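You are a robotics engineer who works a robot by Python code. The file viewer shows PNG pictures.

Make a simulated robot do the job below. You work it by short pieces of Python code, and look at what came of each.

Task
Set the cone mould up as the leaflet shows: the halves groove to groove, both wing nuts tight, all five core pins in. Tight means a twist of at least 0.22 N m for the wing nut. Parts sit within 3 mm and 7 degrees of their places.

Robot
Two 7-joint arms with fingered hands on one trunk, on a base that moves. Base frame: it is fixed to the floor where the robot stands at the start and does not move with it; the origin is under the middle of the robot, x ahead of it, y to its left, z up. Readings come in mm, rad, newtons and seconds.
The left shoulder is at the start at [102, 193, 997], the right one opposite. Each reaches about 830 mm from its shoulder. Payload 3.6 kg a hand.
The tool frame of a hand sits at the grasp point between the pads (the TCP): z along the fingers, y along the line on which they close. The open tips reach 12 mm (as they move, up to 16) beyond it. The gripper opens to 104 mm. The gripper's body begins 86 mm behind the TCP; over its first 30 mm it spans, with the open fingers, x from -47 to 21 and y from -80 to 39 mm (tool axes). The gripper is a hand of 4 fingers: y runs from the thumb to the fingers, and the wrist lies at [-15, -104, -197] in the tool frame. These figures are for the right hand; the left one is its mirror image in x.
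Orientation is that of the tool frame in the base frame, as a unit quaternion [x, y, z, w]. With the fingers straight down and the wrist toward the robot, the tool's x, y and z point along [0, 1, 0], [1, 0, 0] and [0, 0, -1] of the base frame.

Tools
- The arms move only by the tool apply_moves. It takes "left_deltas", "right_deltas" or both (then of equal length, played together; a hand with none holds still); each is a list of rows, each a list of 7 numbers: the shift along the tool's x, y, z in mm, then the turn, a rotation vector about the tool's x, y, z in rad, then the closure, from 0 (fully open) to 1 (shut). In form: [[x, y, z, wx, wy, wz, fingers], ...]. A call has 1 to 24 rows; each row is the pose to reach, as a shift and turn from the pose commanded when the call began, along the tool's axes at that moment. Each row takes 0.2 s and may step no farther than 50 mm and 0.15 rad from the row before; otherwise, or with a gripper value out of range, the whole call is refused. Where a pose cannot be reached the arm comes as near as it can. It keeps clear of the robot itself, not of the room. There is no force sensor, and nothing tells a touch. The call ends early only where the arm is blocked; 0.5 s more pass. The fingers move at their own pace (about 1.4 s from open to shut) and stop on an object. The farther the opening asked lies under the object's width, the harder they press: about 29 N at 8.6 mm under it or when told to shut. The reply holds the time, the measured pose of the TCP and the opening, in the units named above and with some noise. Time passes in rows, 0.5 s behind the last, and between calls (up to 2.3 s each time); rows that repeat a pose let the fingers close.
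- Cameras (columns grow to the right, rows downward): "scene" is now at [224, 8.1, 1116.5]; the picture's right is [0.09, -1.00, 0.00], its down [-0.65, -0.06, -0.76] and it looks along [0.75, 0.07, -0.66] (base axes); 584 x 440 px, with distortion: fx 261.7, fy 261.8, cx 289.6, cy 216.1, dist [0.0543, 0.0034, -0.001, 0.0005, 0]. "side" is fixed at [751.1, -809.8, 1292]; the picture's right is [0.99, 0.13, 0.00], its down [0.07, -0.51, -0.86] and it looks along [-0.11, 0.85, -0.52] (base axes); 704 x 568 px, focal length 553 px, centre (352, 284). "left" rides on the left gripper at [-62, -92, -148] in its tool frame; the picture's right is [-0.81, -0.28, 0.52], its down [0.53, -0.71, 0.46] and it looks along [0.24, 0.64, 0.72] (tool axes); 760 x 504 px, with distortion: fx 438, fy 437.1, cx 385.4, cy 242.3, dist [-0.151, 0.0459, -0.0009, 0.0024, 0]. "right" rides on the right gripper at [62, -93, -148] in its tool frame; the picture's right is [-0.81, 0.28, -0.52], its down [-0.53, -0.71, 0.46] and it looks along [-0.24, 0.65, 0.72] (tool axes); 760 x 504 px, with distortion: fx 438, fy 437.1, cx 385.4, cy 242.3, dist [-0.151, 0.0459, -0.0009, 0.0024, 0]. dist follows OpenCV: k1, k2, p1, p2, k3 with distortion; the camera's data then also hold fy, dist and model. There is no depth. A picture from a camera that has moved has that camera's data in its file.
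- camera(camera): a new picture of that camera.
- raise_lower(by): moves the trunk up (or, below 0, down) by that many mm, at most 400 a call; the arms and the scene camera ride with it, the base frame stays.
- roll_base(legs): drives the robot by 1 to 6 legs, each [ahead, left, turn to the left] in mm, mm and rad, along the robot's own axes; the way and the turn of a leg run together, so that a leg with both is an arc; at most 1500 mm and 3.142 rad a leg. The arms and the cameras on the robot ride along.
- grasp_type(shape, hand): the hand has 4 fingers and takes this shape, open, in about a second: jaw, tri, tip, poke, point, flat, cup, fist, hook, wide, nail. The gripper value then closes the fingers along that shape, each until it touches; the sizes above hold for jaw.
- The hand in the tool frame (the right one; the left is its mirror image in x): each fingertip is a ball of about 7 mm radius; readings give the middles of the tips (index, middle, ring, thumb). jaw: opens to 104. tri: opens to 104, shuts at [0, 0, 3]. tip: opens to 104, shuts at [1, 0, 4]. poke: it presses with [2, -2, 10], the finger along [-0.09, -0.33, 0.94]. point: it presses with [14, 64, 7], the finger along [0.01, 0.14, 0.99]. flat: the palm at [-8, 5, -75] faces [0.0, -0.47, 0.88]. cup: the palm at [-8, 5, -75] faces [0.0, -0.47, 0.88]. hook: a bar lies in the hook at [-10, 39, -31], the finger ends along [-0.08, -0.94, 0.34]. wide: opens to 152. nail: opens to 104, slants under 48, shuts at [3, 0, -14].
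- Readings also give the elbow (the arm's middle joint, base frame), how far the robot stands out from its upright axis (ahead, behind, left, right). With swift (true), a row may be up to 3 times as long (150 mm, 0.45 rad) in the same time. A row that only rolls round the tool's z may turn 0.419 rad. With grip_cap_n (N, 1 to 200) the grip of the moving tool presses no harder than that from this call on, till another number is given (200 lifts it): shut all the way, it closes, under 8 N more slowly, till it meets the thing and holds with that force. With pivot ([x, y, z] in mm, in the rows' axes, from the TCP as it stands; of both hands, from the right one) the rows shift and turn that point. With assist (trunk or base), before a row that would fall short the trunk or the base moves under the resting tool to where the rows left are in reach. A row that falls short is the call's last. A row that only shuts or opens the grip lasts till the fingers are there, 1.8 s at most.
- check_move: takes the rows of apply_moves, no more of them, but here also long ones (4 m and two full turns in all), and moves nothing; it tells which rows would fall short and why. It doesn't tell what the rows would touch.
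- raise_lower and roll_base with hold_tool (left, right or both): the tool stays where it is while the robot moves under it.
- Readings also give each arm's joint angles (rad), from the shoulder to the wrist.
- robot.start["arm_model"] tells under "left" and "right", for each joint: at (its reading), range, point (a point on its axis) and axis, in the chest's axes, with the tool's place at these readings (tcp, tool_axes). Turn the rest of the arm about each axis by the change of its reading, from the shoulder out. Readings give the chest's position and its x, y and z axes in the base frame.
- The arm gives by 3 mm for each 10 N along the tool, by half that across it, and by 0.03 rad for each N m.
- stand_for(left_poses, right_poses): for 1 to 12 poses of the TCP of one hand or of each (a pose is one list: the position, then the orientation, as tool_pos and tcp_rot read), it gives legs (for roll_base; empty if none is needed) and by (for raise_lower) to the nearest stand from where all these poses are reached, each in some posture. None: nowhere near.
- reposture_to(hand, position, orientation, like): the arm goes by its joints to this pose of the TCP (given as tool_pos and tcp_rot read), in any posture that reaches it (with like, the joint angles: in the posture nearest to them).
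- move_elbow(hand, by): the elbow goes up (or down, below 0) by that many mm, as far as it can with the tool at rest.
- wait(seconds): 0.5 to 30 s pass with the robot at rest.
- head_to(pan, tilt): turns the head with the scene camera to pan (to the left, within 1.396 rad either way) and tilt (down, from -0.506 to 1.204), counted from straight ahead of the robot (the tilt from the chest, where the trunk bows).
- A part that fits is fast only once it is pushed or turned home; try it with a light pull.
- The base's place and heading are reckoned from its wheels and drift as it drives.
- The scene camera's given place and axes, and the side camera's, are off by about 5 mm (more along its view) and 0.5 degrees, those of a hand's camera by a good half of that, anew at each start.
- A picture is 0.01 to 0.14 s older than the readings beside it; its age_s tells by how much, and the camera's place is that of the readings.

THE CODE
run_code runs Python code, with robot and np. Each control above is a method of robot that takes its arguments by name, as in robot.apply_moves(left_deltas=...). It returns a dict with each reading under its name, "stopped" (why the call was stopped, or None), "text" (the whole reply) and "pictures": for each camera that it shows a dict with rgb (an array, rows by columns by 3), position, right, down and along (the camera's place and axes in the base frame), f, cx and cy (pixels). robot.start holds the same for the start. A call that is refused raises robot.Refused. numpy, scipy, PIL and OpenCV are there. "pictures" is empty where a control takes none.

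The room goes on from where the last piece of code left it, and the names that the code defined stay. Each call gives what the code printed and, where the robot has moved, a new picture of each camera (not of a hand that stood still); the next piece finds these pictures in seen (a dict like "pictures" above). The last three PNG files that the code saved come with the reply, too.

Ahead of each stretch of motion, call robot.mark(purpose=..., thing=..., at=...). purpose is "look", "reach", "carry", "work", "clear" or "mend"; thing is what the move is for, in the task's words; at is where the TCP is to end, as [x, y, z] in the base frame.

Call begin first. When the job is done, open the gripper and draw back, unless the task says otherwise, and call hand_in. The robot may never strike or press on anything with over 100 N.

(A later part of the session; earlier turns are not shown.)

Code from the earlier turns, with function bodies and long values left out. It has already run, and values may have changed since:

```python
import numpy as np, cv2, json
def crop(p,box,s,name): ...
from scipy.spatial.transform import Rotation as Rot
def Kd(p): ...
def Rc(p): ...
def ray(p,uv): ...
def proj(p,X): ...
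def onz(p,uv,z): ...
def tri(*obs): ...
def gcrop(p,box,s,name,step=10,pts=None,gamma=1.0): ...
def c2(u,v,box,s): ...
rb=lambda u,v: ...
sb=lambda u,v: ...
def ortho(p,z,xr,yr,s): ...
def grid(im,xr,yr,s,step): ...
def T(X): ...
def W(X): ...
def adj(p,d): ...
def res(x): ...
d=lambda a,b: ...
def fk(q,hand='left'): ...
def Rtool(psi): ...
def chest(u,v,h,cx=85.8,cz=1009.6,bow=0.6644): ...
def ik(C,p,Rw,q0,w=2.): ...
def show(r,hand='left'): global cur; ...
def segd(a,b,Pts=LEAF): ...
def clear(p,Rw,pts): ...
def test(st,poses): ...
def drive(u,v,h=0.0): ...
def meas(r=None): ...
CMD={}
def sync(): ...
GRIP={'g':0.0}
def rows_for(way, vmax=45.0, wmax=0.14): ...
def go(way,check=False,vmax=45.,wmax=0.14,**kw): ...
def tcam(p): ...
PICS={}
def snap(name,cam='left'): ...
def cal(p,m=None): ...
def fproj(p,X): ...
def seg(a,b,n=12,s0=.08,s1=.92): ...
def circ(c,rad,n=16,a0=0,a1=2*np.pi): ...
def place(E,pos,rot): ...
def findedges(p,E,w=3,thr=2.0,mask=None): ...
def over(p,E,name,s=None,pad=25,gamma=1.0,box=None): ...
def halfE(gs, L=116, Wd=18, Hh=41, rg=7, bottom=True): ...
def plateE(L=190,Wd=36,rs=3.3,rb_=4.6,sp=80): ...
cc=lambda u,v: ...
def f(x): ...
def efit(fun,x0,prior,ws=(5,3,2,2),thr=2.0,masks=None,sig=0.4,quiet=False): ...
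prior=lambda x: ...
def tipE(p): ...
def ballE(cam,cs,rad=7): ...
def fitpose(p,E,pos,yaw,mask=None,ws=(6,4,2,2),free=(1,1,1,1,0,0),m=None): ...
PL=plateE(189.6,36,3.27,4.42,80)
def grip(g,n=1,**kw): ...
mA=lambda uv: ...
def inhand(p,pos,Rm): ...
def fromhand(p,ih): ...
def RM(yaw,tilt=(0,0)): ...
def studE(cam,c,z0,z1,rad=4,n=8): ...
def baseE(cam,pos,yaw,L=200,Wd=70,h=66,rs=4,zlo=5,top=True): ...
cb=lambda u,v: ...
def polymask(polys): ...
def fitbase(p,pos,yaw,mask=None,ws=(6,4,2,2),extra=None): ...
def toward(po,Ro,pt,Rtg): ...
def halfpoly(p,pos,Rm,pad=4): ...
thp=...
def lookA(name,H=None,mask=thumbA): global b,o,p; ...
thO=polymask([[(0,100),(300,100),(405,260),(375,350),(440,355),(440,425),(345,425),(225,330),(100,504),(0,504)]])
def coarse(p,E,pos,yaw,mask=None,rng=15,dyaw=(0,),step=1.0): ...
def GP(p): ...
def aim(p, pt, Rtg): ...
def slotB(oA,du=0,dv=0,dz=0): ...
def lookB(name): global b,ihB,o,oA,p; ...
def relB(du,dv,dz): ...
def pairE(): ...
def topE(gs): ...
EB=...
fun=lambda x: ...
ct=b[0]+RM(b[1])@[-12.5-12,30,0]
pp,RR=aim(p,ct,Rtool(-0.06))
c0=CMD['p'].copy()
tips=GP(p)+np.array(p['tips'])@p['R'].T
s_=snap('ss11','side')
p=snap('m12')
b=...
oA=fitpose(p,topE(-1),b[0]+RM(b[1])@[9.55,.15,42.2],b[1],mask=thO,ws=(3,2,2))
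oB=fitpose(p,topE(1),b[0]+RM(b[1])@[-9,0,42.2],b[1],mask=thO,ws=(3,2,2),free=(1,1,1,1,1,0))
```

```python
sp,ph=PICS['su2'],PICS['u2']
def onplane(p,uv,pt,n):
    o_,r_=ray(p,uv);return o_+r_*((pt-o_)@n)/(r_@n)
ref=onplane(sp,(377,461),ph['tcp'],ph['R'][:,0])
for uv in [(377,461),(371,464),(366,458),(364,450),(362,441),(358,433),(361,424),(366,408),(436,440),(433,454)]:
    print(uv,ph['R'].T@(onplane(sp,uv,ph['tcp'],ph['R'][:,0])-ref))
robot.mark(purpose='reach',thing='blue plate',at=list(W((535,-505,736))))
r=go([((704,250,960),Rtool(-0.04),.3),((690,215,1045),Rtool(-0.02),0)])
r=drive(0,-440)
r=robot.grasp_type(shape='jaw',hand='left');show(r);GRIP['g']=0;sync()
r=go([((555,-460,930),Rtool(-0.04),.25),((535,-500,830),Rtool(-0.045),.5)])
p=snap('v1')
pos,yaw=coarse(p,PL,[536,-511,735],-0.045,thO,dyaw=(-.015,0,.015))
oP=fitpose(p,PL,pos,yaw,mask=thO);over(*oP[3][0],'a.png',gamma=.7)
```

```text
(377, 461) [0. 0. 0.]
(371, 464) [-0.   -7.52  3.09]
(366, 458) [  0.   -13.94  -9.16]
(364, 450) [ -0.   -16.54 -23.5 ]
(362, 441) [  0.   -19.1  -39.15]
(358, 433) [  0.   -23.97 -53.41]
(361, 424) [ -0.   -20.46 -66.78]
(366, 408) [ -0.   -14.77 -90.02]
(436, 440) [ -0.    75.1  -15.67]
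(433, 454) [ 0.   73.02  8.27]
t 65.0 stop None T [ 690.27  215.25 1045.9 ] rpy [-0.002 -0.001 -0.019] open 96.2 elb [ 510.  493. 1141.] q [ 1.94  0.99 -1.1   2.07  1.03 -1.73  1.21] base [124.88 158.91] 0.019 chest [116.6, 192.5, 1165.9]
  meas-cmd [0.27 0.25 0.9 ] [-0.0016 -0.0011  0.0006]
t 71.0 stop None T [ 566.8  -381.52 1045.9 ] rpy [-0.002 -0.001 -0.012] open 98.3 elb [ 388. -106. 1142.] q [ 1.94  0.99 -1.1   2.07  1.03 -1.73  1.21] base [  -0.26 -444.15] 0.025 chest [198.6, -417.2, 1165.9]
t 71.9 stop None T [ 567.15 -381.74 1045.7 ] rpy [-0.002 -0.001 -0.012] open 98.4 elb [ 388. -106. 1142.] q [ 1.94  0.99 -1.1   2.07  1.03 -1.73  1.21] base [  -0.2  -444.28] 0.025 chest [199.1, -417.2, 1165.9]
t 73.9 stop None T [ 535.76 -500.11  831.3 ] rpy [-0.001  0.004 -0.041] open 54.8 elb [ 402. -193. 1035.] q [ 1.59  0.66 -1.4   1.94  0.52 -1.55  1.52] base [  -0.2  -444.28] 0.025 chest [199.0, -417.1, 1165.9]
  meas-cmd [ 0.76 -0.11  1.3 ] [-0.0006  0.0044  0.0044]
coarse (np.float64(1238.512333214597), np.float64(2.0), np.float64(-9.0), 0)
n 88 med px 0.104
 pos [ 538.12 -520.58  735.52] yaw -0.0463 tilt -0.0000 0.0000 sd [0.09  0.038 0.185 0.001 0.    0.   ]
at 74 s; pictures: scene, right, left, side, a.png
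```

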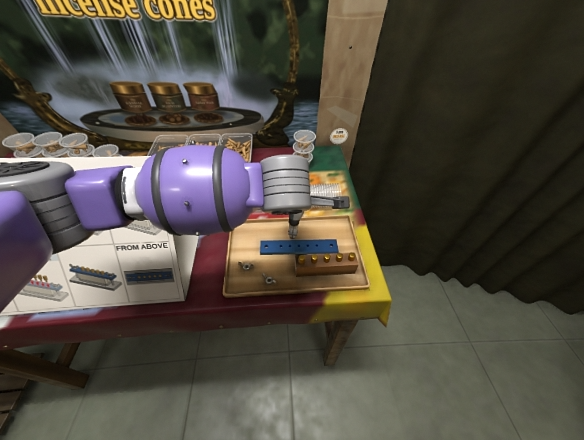

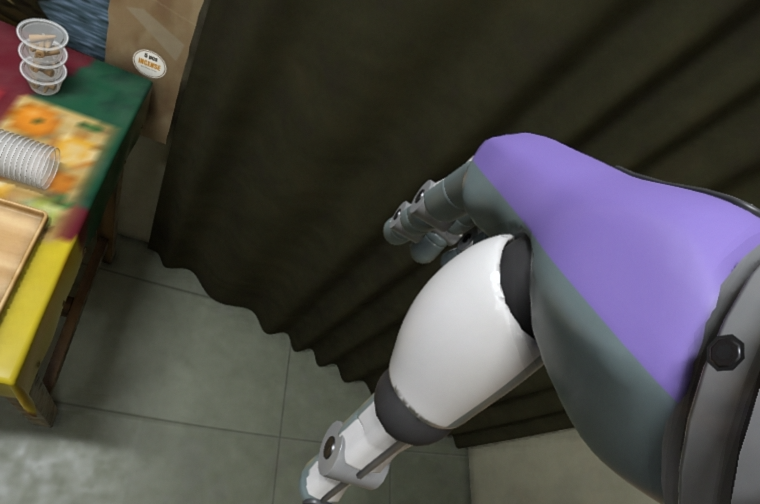

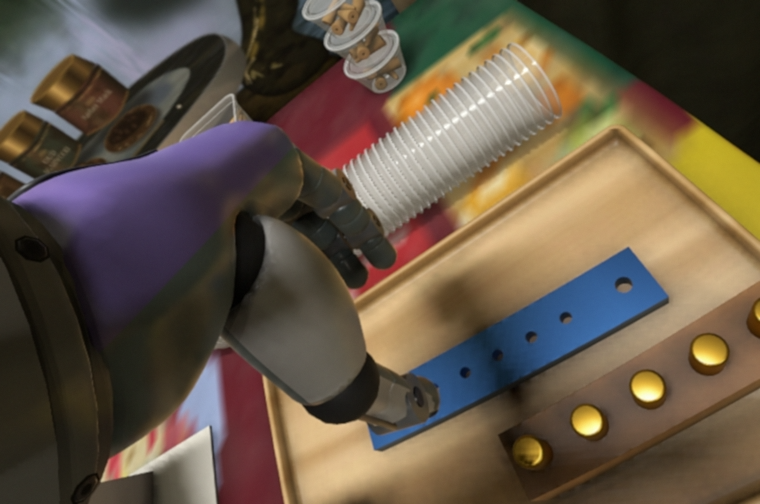

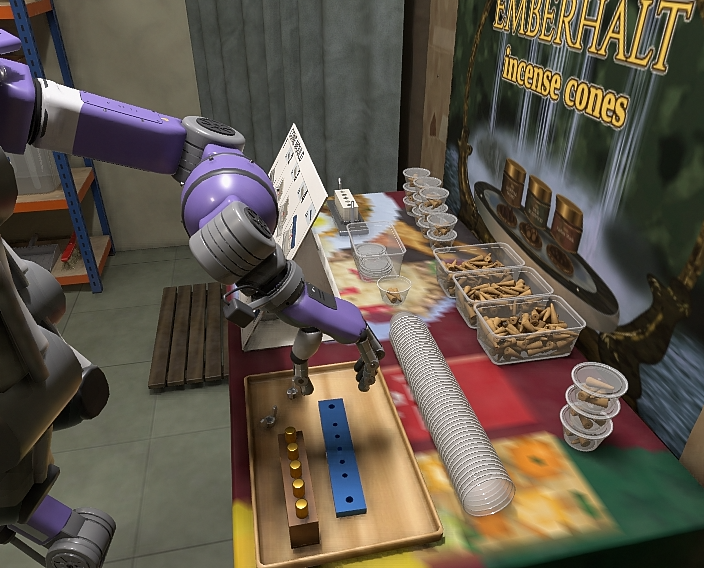

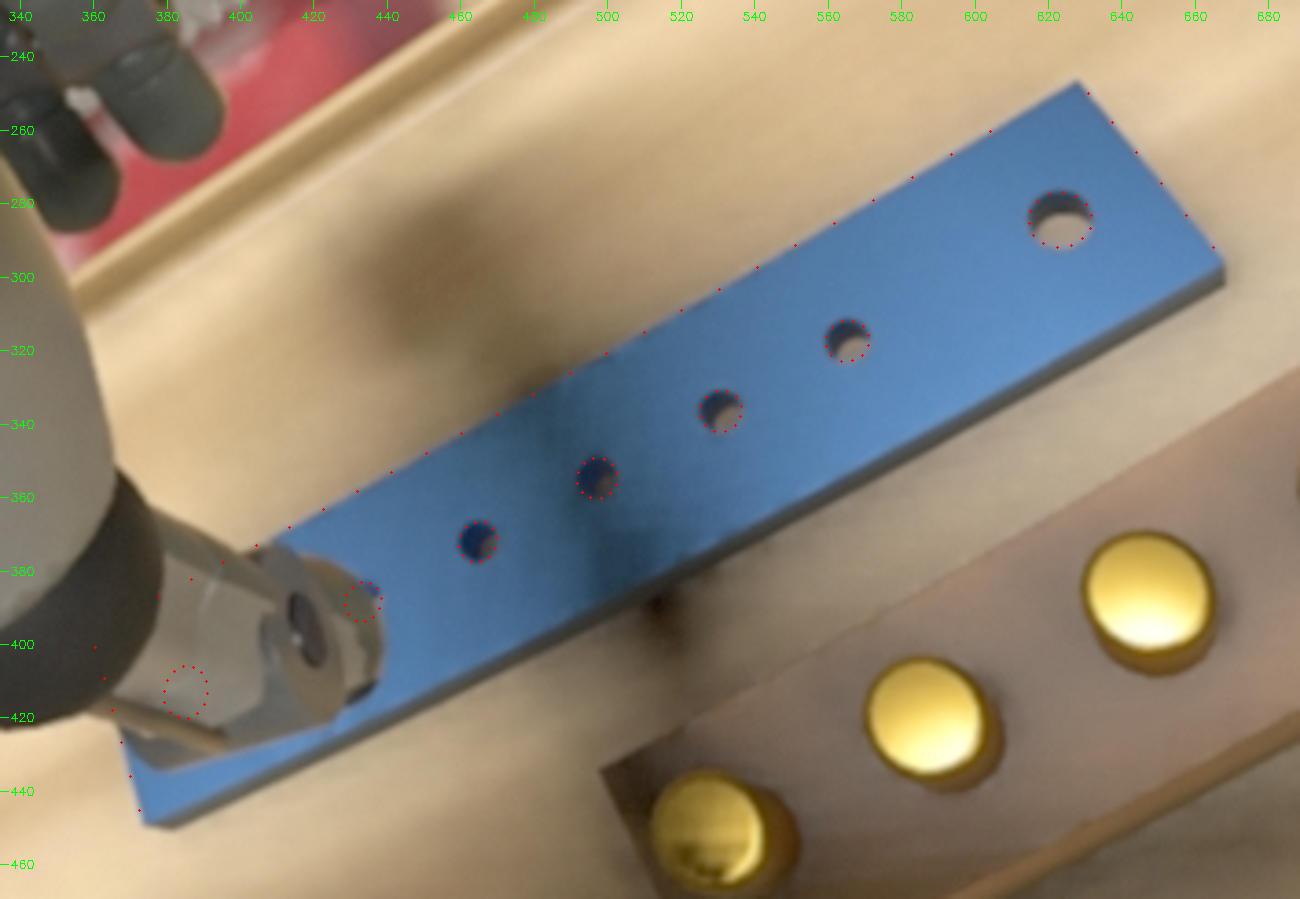

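```python
def plateE2(t=10): return np.vstack([PL,seg((-18,-94.8,0),(-18,94.8,0),30),seg((-18,-94.8,-t),(-18,94.8,-t),30)])
fun=lambda x:[(p,place(plateE2(x[4]),x[:3],x[3]))]
x0=np.r_[oP[0],oP[1],9.5]
x,sd=efit(fun,x0,lambda x:(x-x0)/[3,3,3,.05,3],ws=(2,1.5,1.5),masks=[thO]);print(x,sd)
for uv in [(498,434),(690,323)]: print('block',RM(oP[1]).T@(onz(p,uv,764.5)-oP[0]))
for uv in [(527,450),(586.5,419),(647,386)]: print('pin',RM(oP[1]).T@(onz(p,uv,781.5)-oP[0]))
```

```text
n 145 med px 0.094
[ 538.   -520.58  735.63   -0.05    9.26] [0.07 0.04 0.18 0.   0.18]
block [-46.71  10.9   28.98]
block [-42.25 -88.98  28.98]
pin [-61.67  -2.26  45.98]
pin [-60.77 -30.14  45.98]
pin [-59.97 -57.39  45.98]
at 74 s; pictures: none, as the robot has not moved
```

```python
Rg=Rtool(oP[1])@Rot.from_rotvec([-.02,-.05,0]).as_matrix()
pp,RR=aim(p,oP[0]+RM(oP[1])@[1.2,8,2.0],Rg)
r=go([(pp+[1,2,55],RR,.575,1),(pp+[0,0,14],RR,.575,2)])
p=snap('v2');print(p['tips'])
thP=polymask([[(0,100),(300,100),(405,260),(395,285),(375,300),(375,345),(440,355),(440,425),(345,425),(225,330),(100,504),(0,504)]])
PL2=plateE2(9.4)
oP=fitpose(p,PL2,oP[0],oP[1],mask=thP,ws=(4,2,2))
tips=GP(p)+np.array(p['tips'])@p['R'].T;print((tips-oP[0])@RM(oP[1]))
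over(p,np.vstack([oP[3][0][1],ballE(p,tips)]),'a.png',gamma=.7)
```

```text
t 74.9 stop None T [ 535.88 -509.79  746.8 ] rpy [-0.044 -0.018 -0.047] open 43.7 elb [ 385. -201.  999.] q [ 1.45  0.62 -1.47  1.79  0.34 -1.35  1.59] base [  -0.2  -444.28] 0.025 chest [199.4, -416.5, 1165.3]
  meas-cmd [-0.87 -0.53 -2.18] [0.0054 0.0065 0.0027]
[[-6.0, 29.2, 3.6], [10.6, 30.2, 3.9], [27.2, 30.5, 1.2], [0.0, -29.6, 3.0]]
n 130 med px 0.143
 pos [ 537.75 -519.81  736.03] yaw -0.0448 tilt -0.0000 -0.0000 sd [0.049 0.032 0.077 0.    0.    0.   ]
[[ 29.73   1.96  11.06]
 [ 30.79  18.53  10.05]
 [ 31.1   35.23  12.02]
 [-29.05   8.14  10.34]]
at 75 s; pictures: scene, left, side, a.png
```

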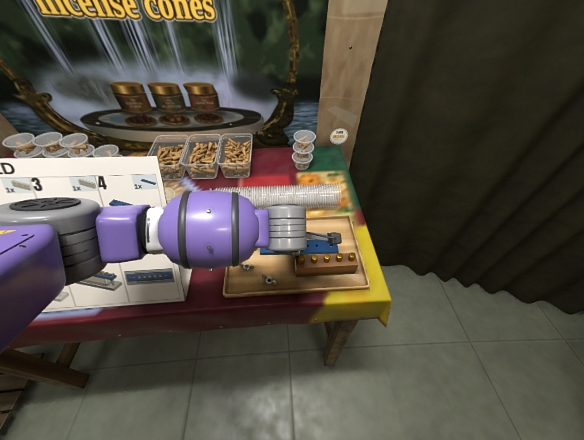

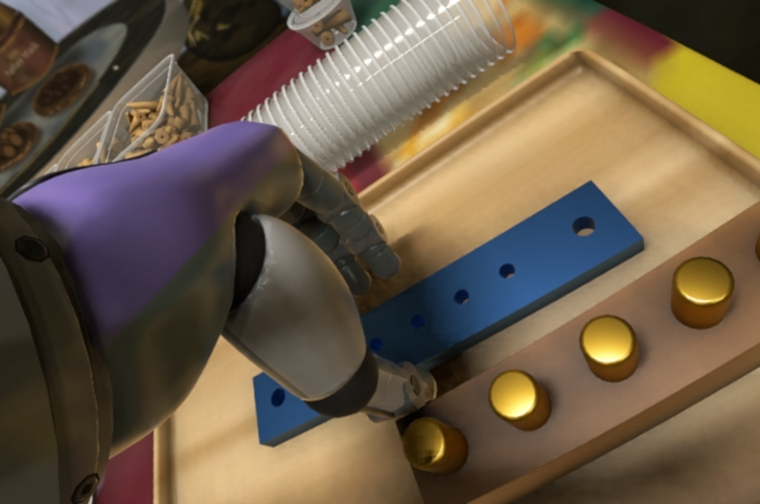

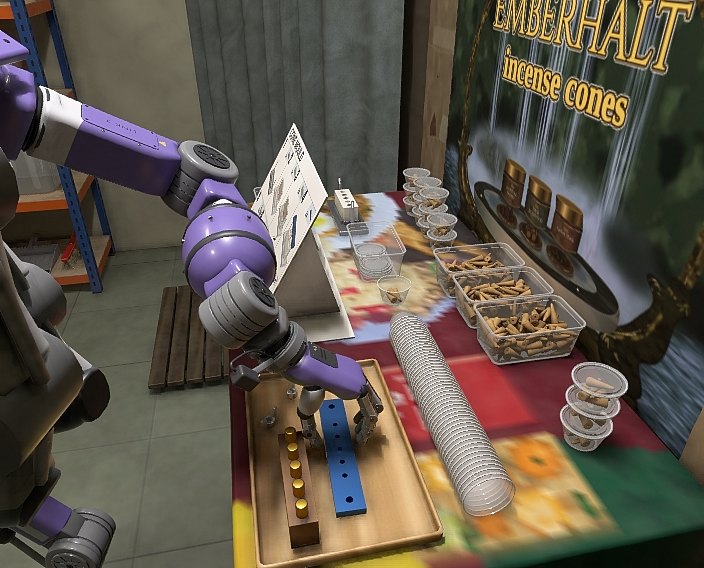

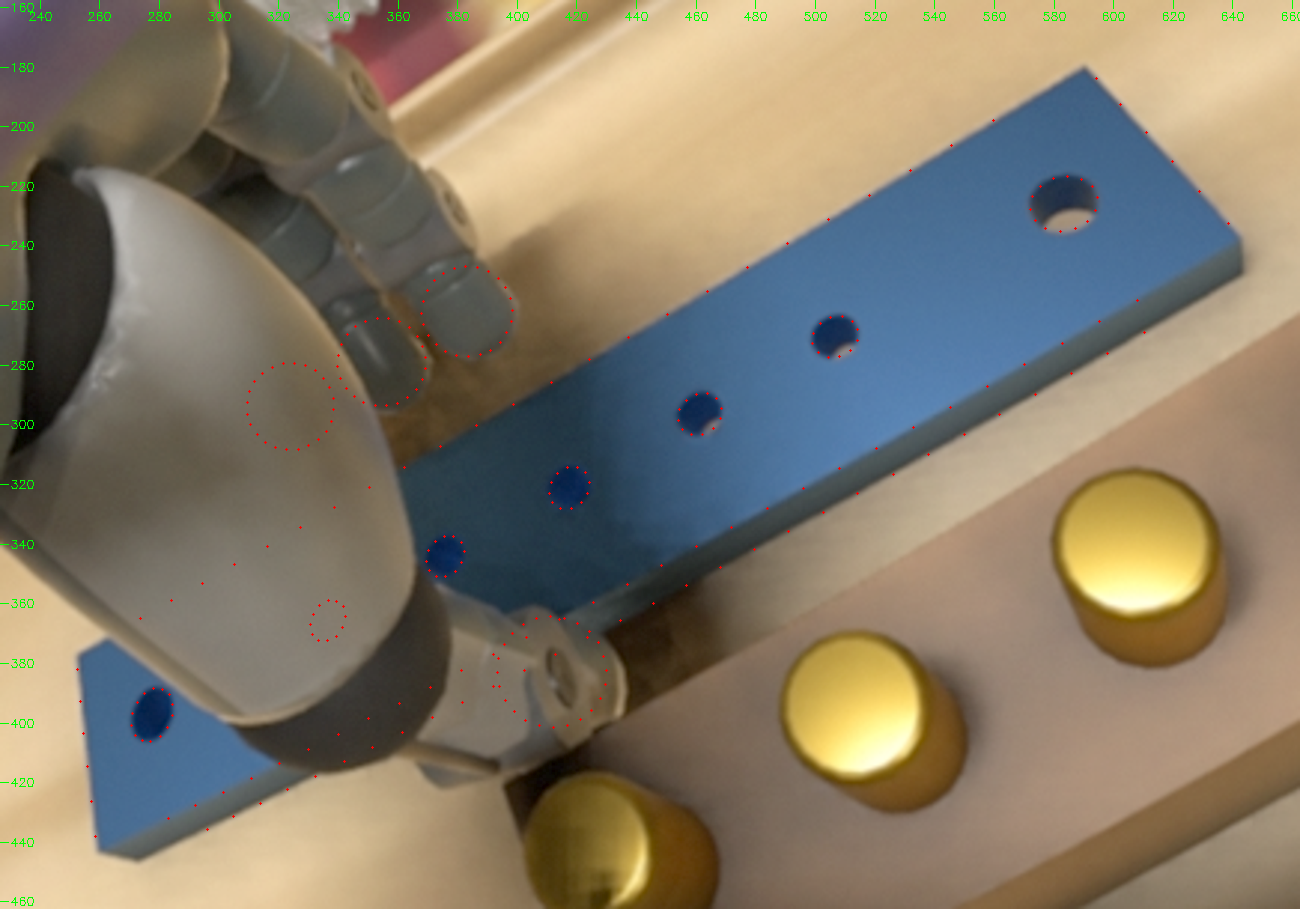

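```python
r=go([(CMD['p']+[1.6,0,-6],CMD['R'],.575,1),(CMD['p']+[1.6,0,-13],CMD['R'],.575,2)])
p=snap('v3')
oP=fitpose(p,PL2,oP[0],oP[1],mask=thP,ws=(4,2,2))
tips=GP(p)+np.array(p['tips'])@p['R'].T;print((tips-oP[0])@RM(oP[1]))
r=grip(1.0,grip_cap_n=25);print(r['left_fingertips'])
p=snap('v4')
thP2=polymask([[(0,100),(300,100),(405,270),(400,300),(375,312),(375,340),(432,350),(432,410),(345,412),(225,330),(100,504),(0,504)]])
oP=fitpose(p,PL2,oP[0],oP[1],mask=thP2,ws=(6,3,2,2),free=(1,1,1,1,1,1))
tips=GP(p)+np.array(p['tips'])@p['R'].T;print((tips-oP[0])@RM(oP[1],oP[2]))
over(p,np.vstack([oP[3][0][1],ballE(p,tips)]),'a.png',gamma=.7)
```

```text
t 75.8 stop None T [ 540.33 -510.71  735.9 ] rpy [-0.046 -0.022 -0.049] open 45.6 elb [ 384. -201.  994.] q [ 1.43  0.61 -1.47  1.75  0.32 -1.32  1.59] base [  -0.2  -444.28] 0.025 chest [199.2, -416.5, 1165.3]
  meas-cmd [ 1.98 -1.45 -0.08] [0.0032 0.0025 0.0011]
n 127 med px 0.172
 pos [ 538.58 -519.87  734.36] yaw -0.0431 tilt -0.0000 -0.0000 sd [0.046 0.031 0.07  0.    0.    0.   ]
[[ 32.82   1.82   0.24]
 [ 33.94  18.38  -0.8 ]
 [ 34.3   35.09   1.14]
 [-26.55   7.62  -0.01]]
t 77.1 stop None T [ 539.45 -510.19  735.5 ] rpy [-0.046 -0.019 -0.049] open 31.8 elb [ 384. -201.  994.] q [ 1.43  0.61 -1.47  1.75  0.32 -1.32  1.59] base [  -0.2  -444.28] 0.025 chest [199.0, -416.6, 1165.3]
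  meas-cmd [ 1.1  -0.93 -0.48] [0.0038 0.0053 0.0011]
[[-6.0, 19.6, 2.9], [10.5, 20.0, 3.2], [26.8, 19.7, -0.1], [-1.0, -25.8, 3.1]]
n 128 med px 0.137
 pos [ 537.02 -520.5   736.09] yaw -0.0281 tilt -0.0012 -0.0017 sd [0.053 0.039 0.08  0.001 0.001 0.003]
[[ 23.55   1.4    0.55]
 [ 24.32  17.86  -0.48]
 [ 24.31  34.29   2.09]
 [-21.72   7.33  -0.66]]
at 77 s; pictures: scene, left, side, a.png
```

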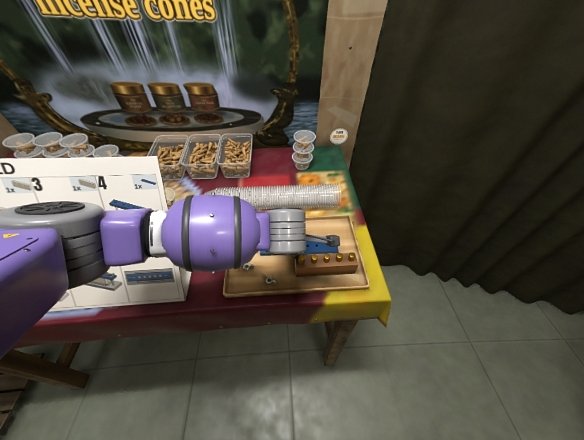

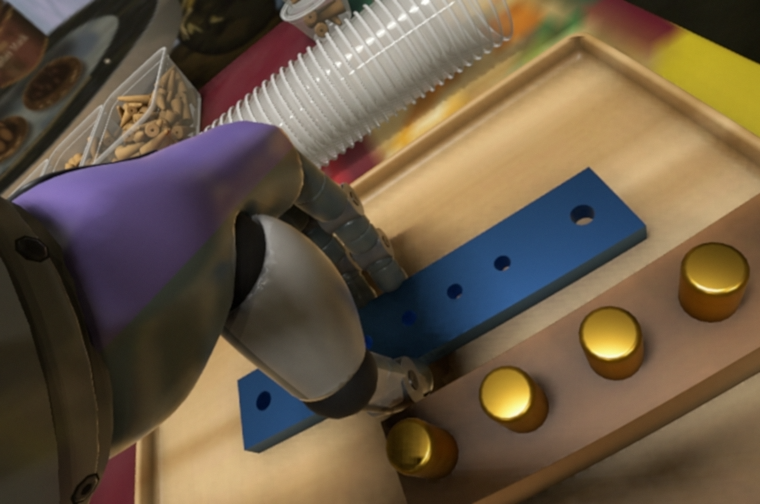

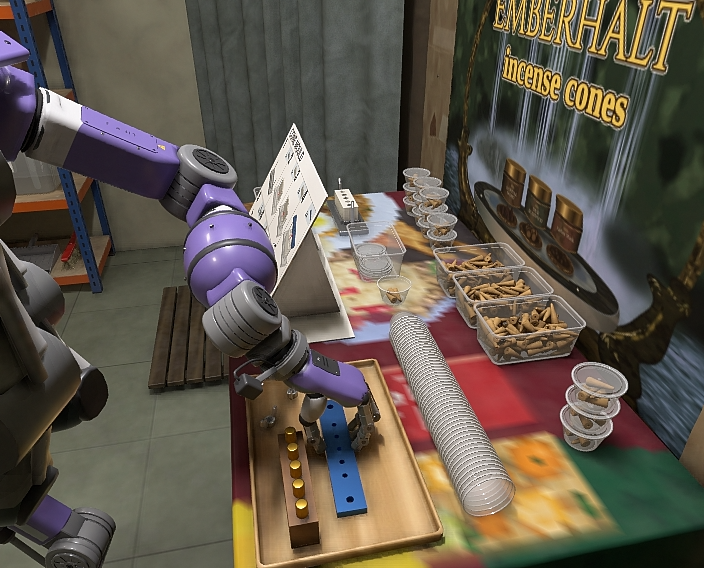

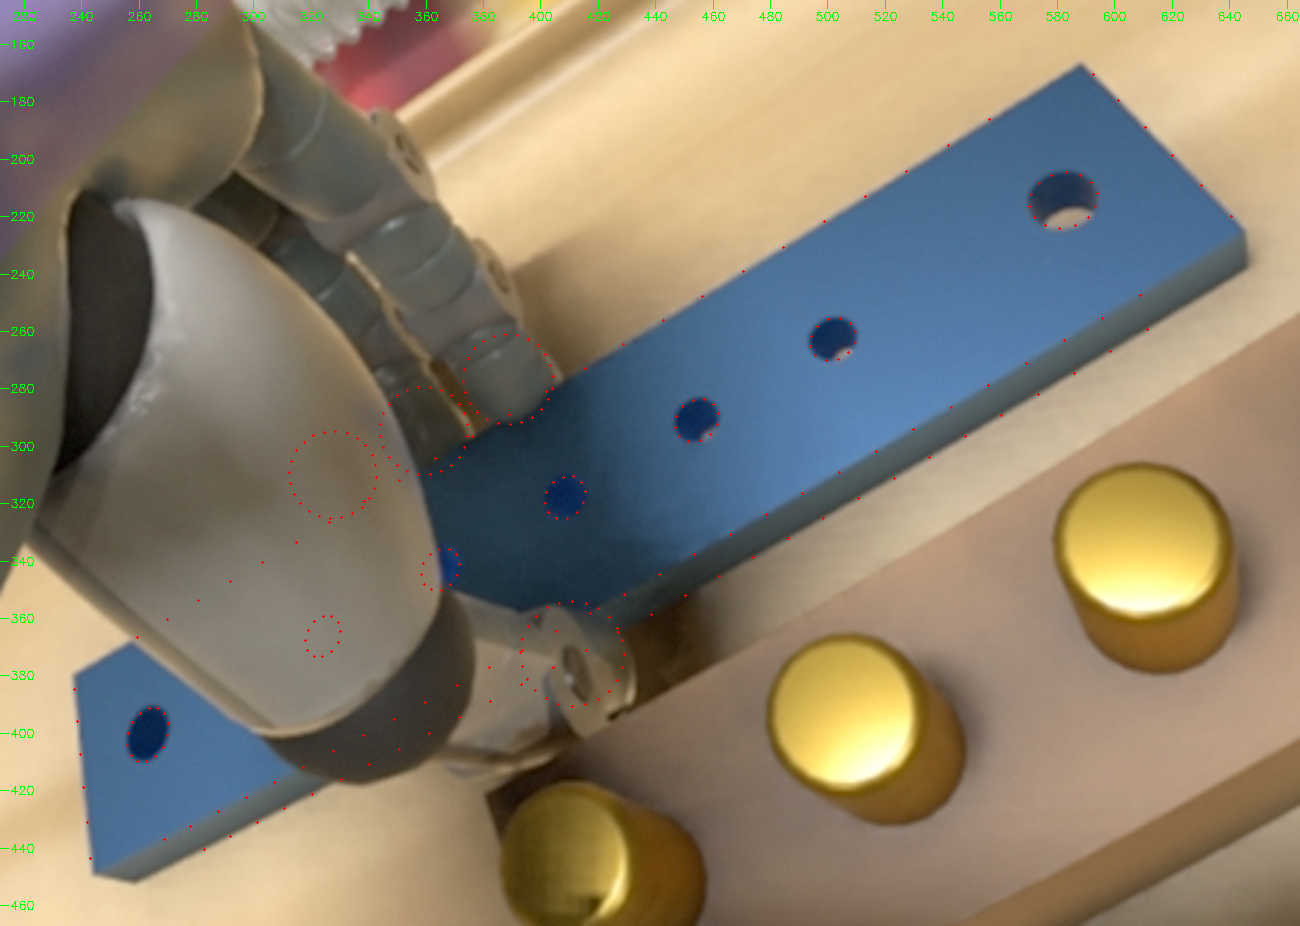

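```python
c0=CMD['p'].copy()
r=go([(c0,CMD['R'],.6,1),(c0+[0.3,0,-3.3],CMD['R'],.6,1),(c0+[0.3,0,-3.3],CMD['R'],.6,1)])
p=snap('v5')
oP=fitpose(p,PL2,oP[0],oP[1],mask=thP,ws=(6,3,2,2))
tips=GP(p)+np.array(p['tips'])@p['R'].T;print((tips-oP[0])@RM(oP[1]))
if np.mean(((tips-oP[0])[:,2])[[0,1,3]])<-1.8:
    r=grip(1.0,grip_cap_n=25);print(r['left_fingertips'])
    p=snap('v6')
    oP=fitpose(p,PL2,oP[0],oP[1],mask=thP2,ws=(6,3,2,2),free=(1,1,1,1,1,1))
    tips=GP(p)+np.array(p['tips'])@p['R'].T;print((tips-oP[0])@RM(oP[1],oP[2]))
over(p,np.vstack([oP[3][0][1],ballE(p,tips)]),'a.png',gamma=.7)
```

```text
t 78.7 stop None T [ 539.64 -510.26  735.6 ] rpy [-0.048 -0.019 -0.049] open 41.0 elb [ 385. -199.  992.] q [ 1.43  0.6  -1.47  1.75  0.32 -1.31  1.59] base [  -0.2  -444.28] 0.025 chest [198.9, -416.6, 1165.4]
  meas-cmd [ 0.99 -1.    2.92] [0.001  0.0059 0.001 ]
n 127 med px 0.136
 pos [ 538.35 -520.2   734.39] yaw -0.0056 tilt -0.0000 -0.0000 sd [0.044 0.03  0.067 0.    0.    0.   ]
[[ 29.7    0.62  -1.3 ]
 [ 29.1   17.23  -0.33]
 [ 30.8   34.29   1.66]
 [-26.74   8.47  -0.53]]
at 79 s; pictures: scene, left, side, a.png
```

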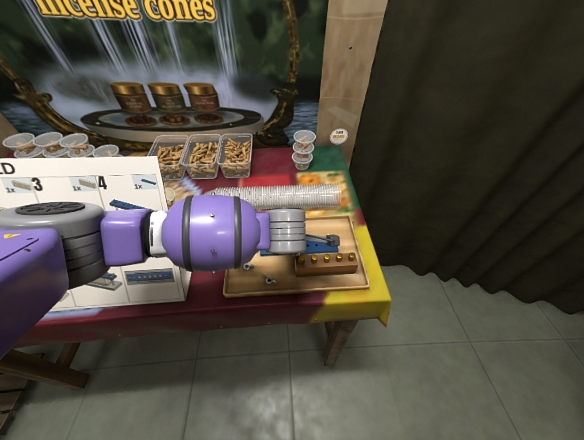

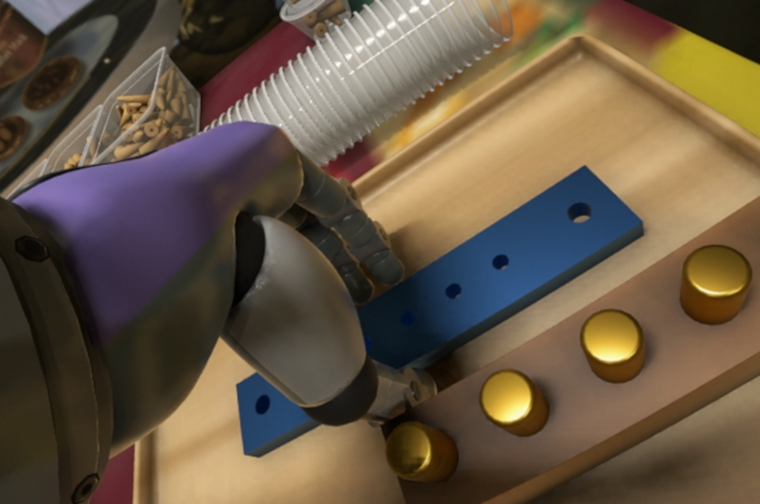

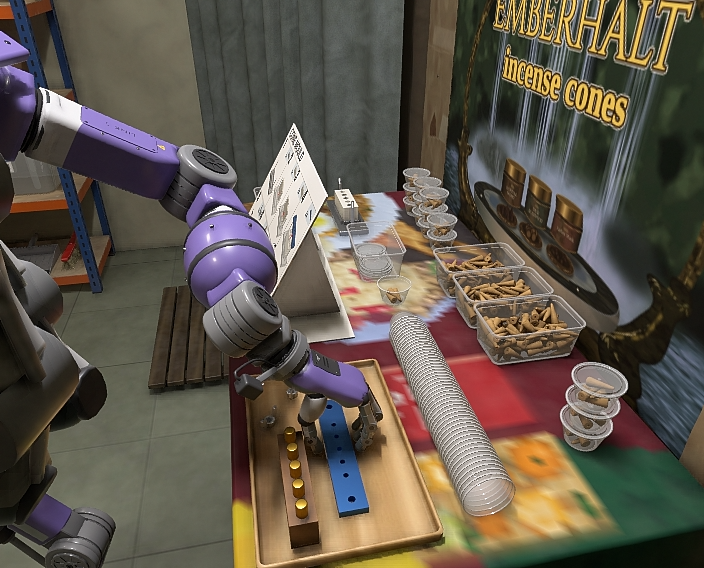

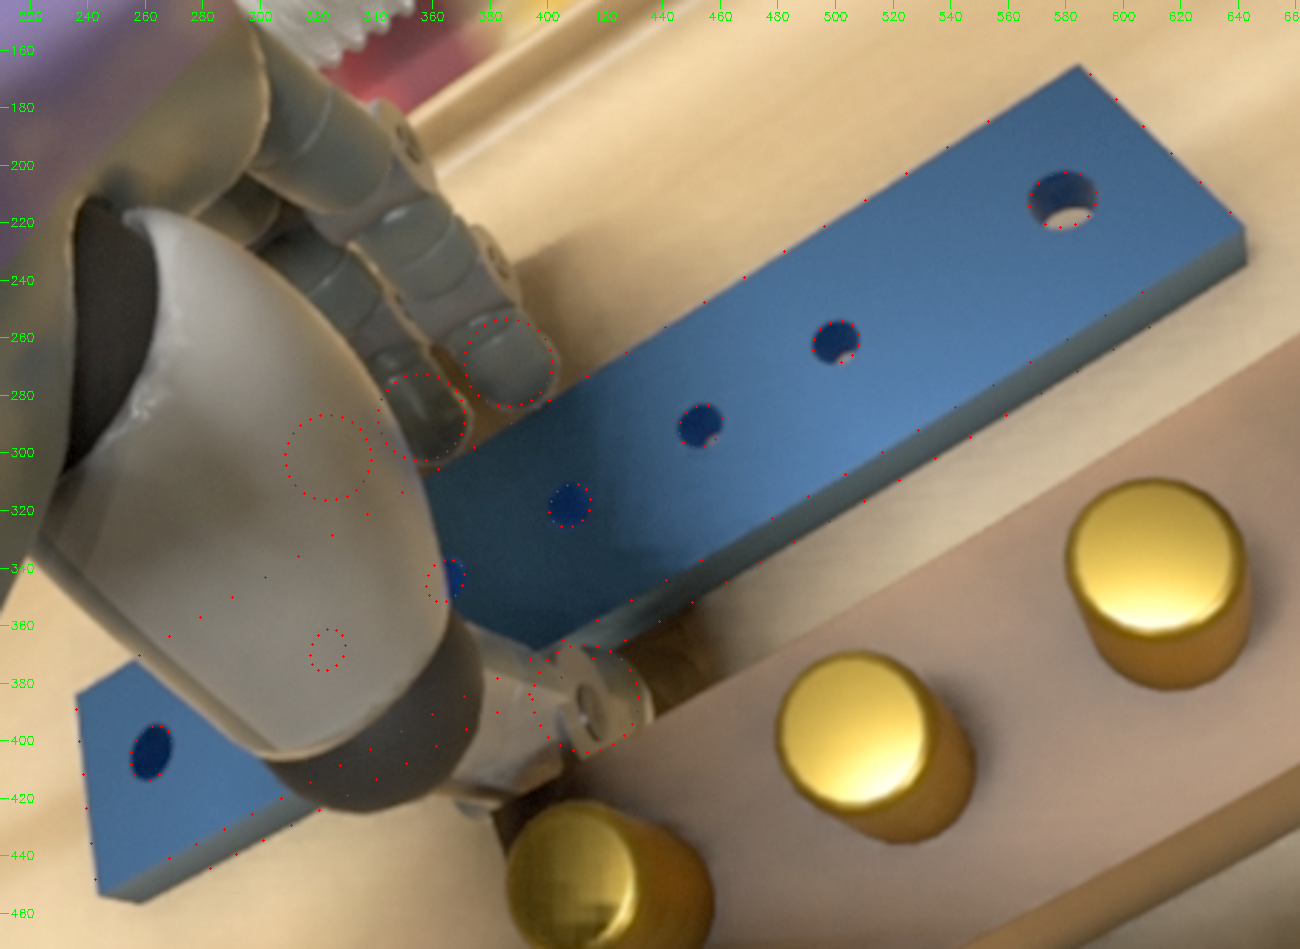

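```python
r=go([(CMD['p']+[0,0,2.3],CMD['R'],.62,1)])
r=grip(1.0,grip_cap_n=25);print(r['left_fingertips'])
p=snap('v6')
oP=fitpose(p,PL2,oP[0],oP[1],mask=thP2,ws=(6,3,2,2),free=(1,1,1,1,1,1))
print('plate in grasp frame',p['R'].T@(oP[0]-GP(p)))
ihP=inhand(p,oP[0],RM(oP[1],oP[2]))
robot.mark(purpose='carry',thing='blue plate',at=list(W((695,245,788))))
c0=CMD['p'].copy()
r=go([(c0+[1,0,8],CMD['R'],1,1),(c0+[3,0,16],CMD['R'],1,1),(c0+[5,0,26],CMD['R'],1,1)])
def lookP(name,mask=thP2,ws=(8,5,3,2)):
    global p,oP,ihP
    p=snap(name);pos,Rm=fromhand(p,ihP);e=Rot.from_matrix(Rm).as_euler('zxy')
    fun=lambda x:[(p,place(PL2,x[:3],RM(x[3],x[4:])))]
    x0=np.r_[pos,e]
    x,sd=efit(fun,x0,lambda x:(x-x0)/[9,9,9,.1,.1,.1],ws=ws,masks=[mask])
    oP=(x[:3],x[3],x[4:],fun(x));ihP=inhand(p,oP[0],RM(oP[1],oP[2]))
    print('plate',np.array2string(x,precision=4),'in grasp frame',p['R'].T@(oP[0]-GP(p)),np.array2string(Rot.from_matrix(ihP[1]@Rtool(0)).as_rotvec(),precision=3))
lookP('v7');over(*oP[3][0],'a.png',gamma=.7);print(p['tips'])
```

```text
t 79.4 stop None T [ 538.66 -510.02  736.6 ] rpy [-0.05 -0.02 -0.05] open 39.9 elb [ 384. -202.  992.] q [ 1.43  0.61 -1.46  1.76  0.32 -1.32  1.59] base [  -0.29 -444.25] 0.025 chest [200.1, -417.0, 1166.2]
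  meas-cmd [ 0.01 -0.76  1.62] [-0.0007  0.0047 -0.0002]
t 80.7 stop None T [ 538.63 -509.8   736.3 ] rpy [-0.05 -0.02 -0.05] open 27.2 elb [ 378. -198.  993.] q [ 1.43  0.61 -1.46  1.76  0.32 -1.31  1.59] base [  -0.2  -444.28] 0.025 chest [200.2, -417.0, 1166.2]
  meas-cmd [-0.02 -0.54  1.32] [-0.0007  0.0047 -0.0002]
[[-6.5, 20.5, 4.4], [10.8, 20.3, 2.9], [27.6, 19.1, 0.7], [-1.0, -25.3, 3.2]]
n 129 med px 0.112
 pos [ 538.17 -518.9   735.66] yaw 0.0210 tilt -0.0022 -0.0007 sd [0.053 0.04  0.078 0.001 0.001 0.003]
plate in grasp frame [-7.66 -2.23  3.25]
t 81.7 stop None T [ 545.06 -508.98  758.8 ] rpy [-0.048 -0.023 -0.047] open 25.7 elb [ 389. -198. 1005.] q [ 1.48  0.63 -1.46  1.8   0.36 -1.35  1.58] base [  -0.2  -444.28] 0.025 chest [200.2, -417.0, 1165.6]
  meas-cmd [ 1.41  0.29 -2.18] [0.0015 0.0014 0.0027]
n 127 med px 0.161
plate [ 545.1914 -519.0621  756.8148    0.0441    0.0208    0.004 ] in grasp frame [-7.76 -1.62  3.83] [ 0.025  0.069 -0.092]
[[-5.6, 20.3, 4.2], [10.1, 20.3, 3.8], [27.6, 19.1, 0.7], [-0.8, -23.9, 2.0]]
at 82 s; pictures: scene, left, side, a.png
```

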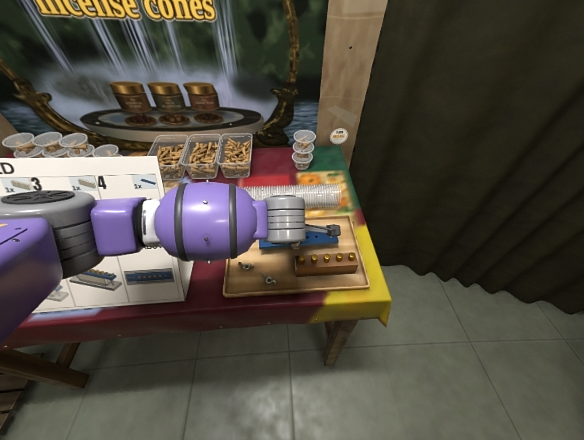

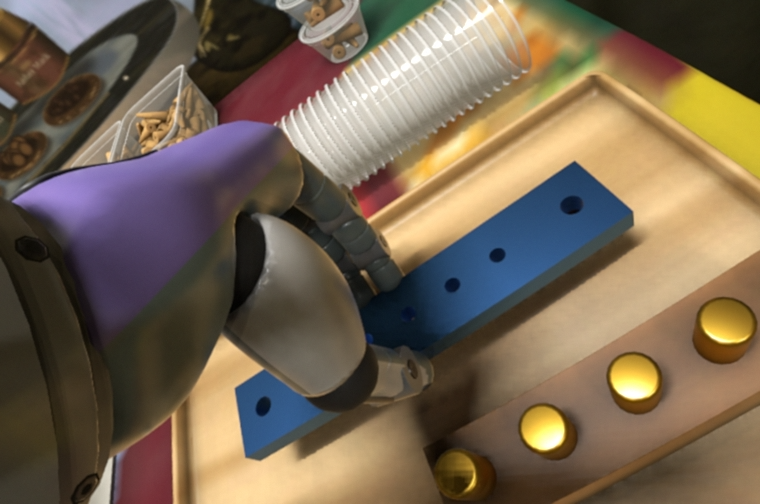

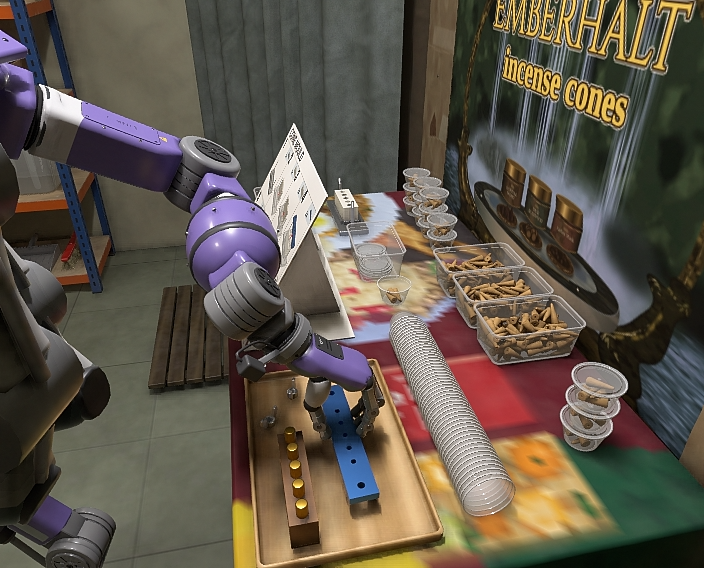

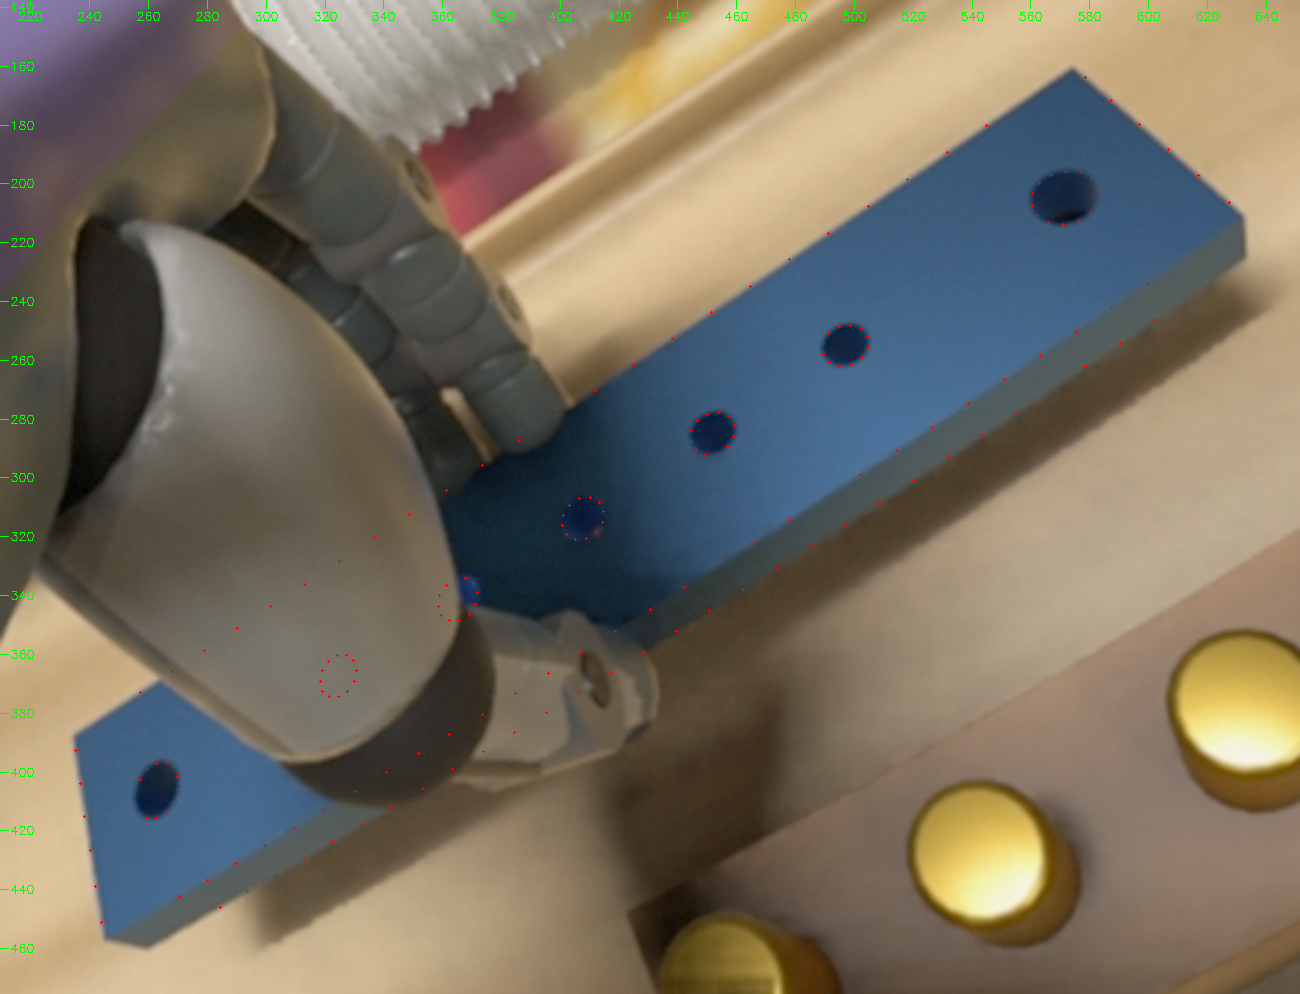

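```python
r=robot.wait(seconds=2);show(r)
lookP('v8');print(p['tips']);gcrop(p,(330,240,460,420),6,'a.png',gamma=.6)
s_=snap('sv8','side');gcrop(s_,(295,380,395,460),12,'b.png',gamma=.7)
```

```text
t 83.7 stop None T [ 545.09 -509.51  759.1 ] rpy [-0.048 -0.023 -0.047] open 25.1 elb [ 389. -198. 1005.] q [ 1.48  0.63 -1.46  1.8   0.36 -1.35  1.58] base [  -0.2  -444.28] 0.025 chest [200.2, -417.0, 1165.6]
n 126 med px 0.149
plate [ 545.0468 -518.7248  757.1782    0.0129    0.0133    0.0045] in grasp frame [-7.05 -1.66  3.73] [ 0.026  0.062 -0.061]
[[-5.6, 20.3, 4.2], [11.3, 20.3, 4.5], [27.6, 19.1, 0.7], [-0.3, -24.5, 3.4]]
at 84 s; pictures: scene, side, a.png, b.png
```

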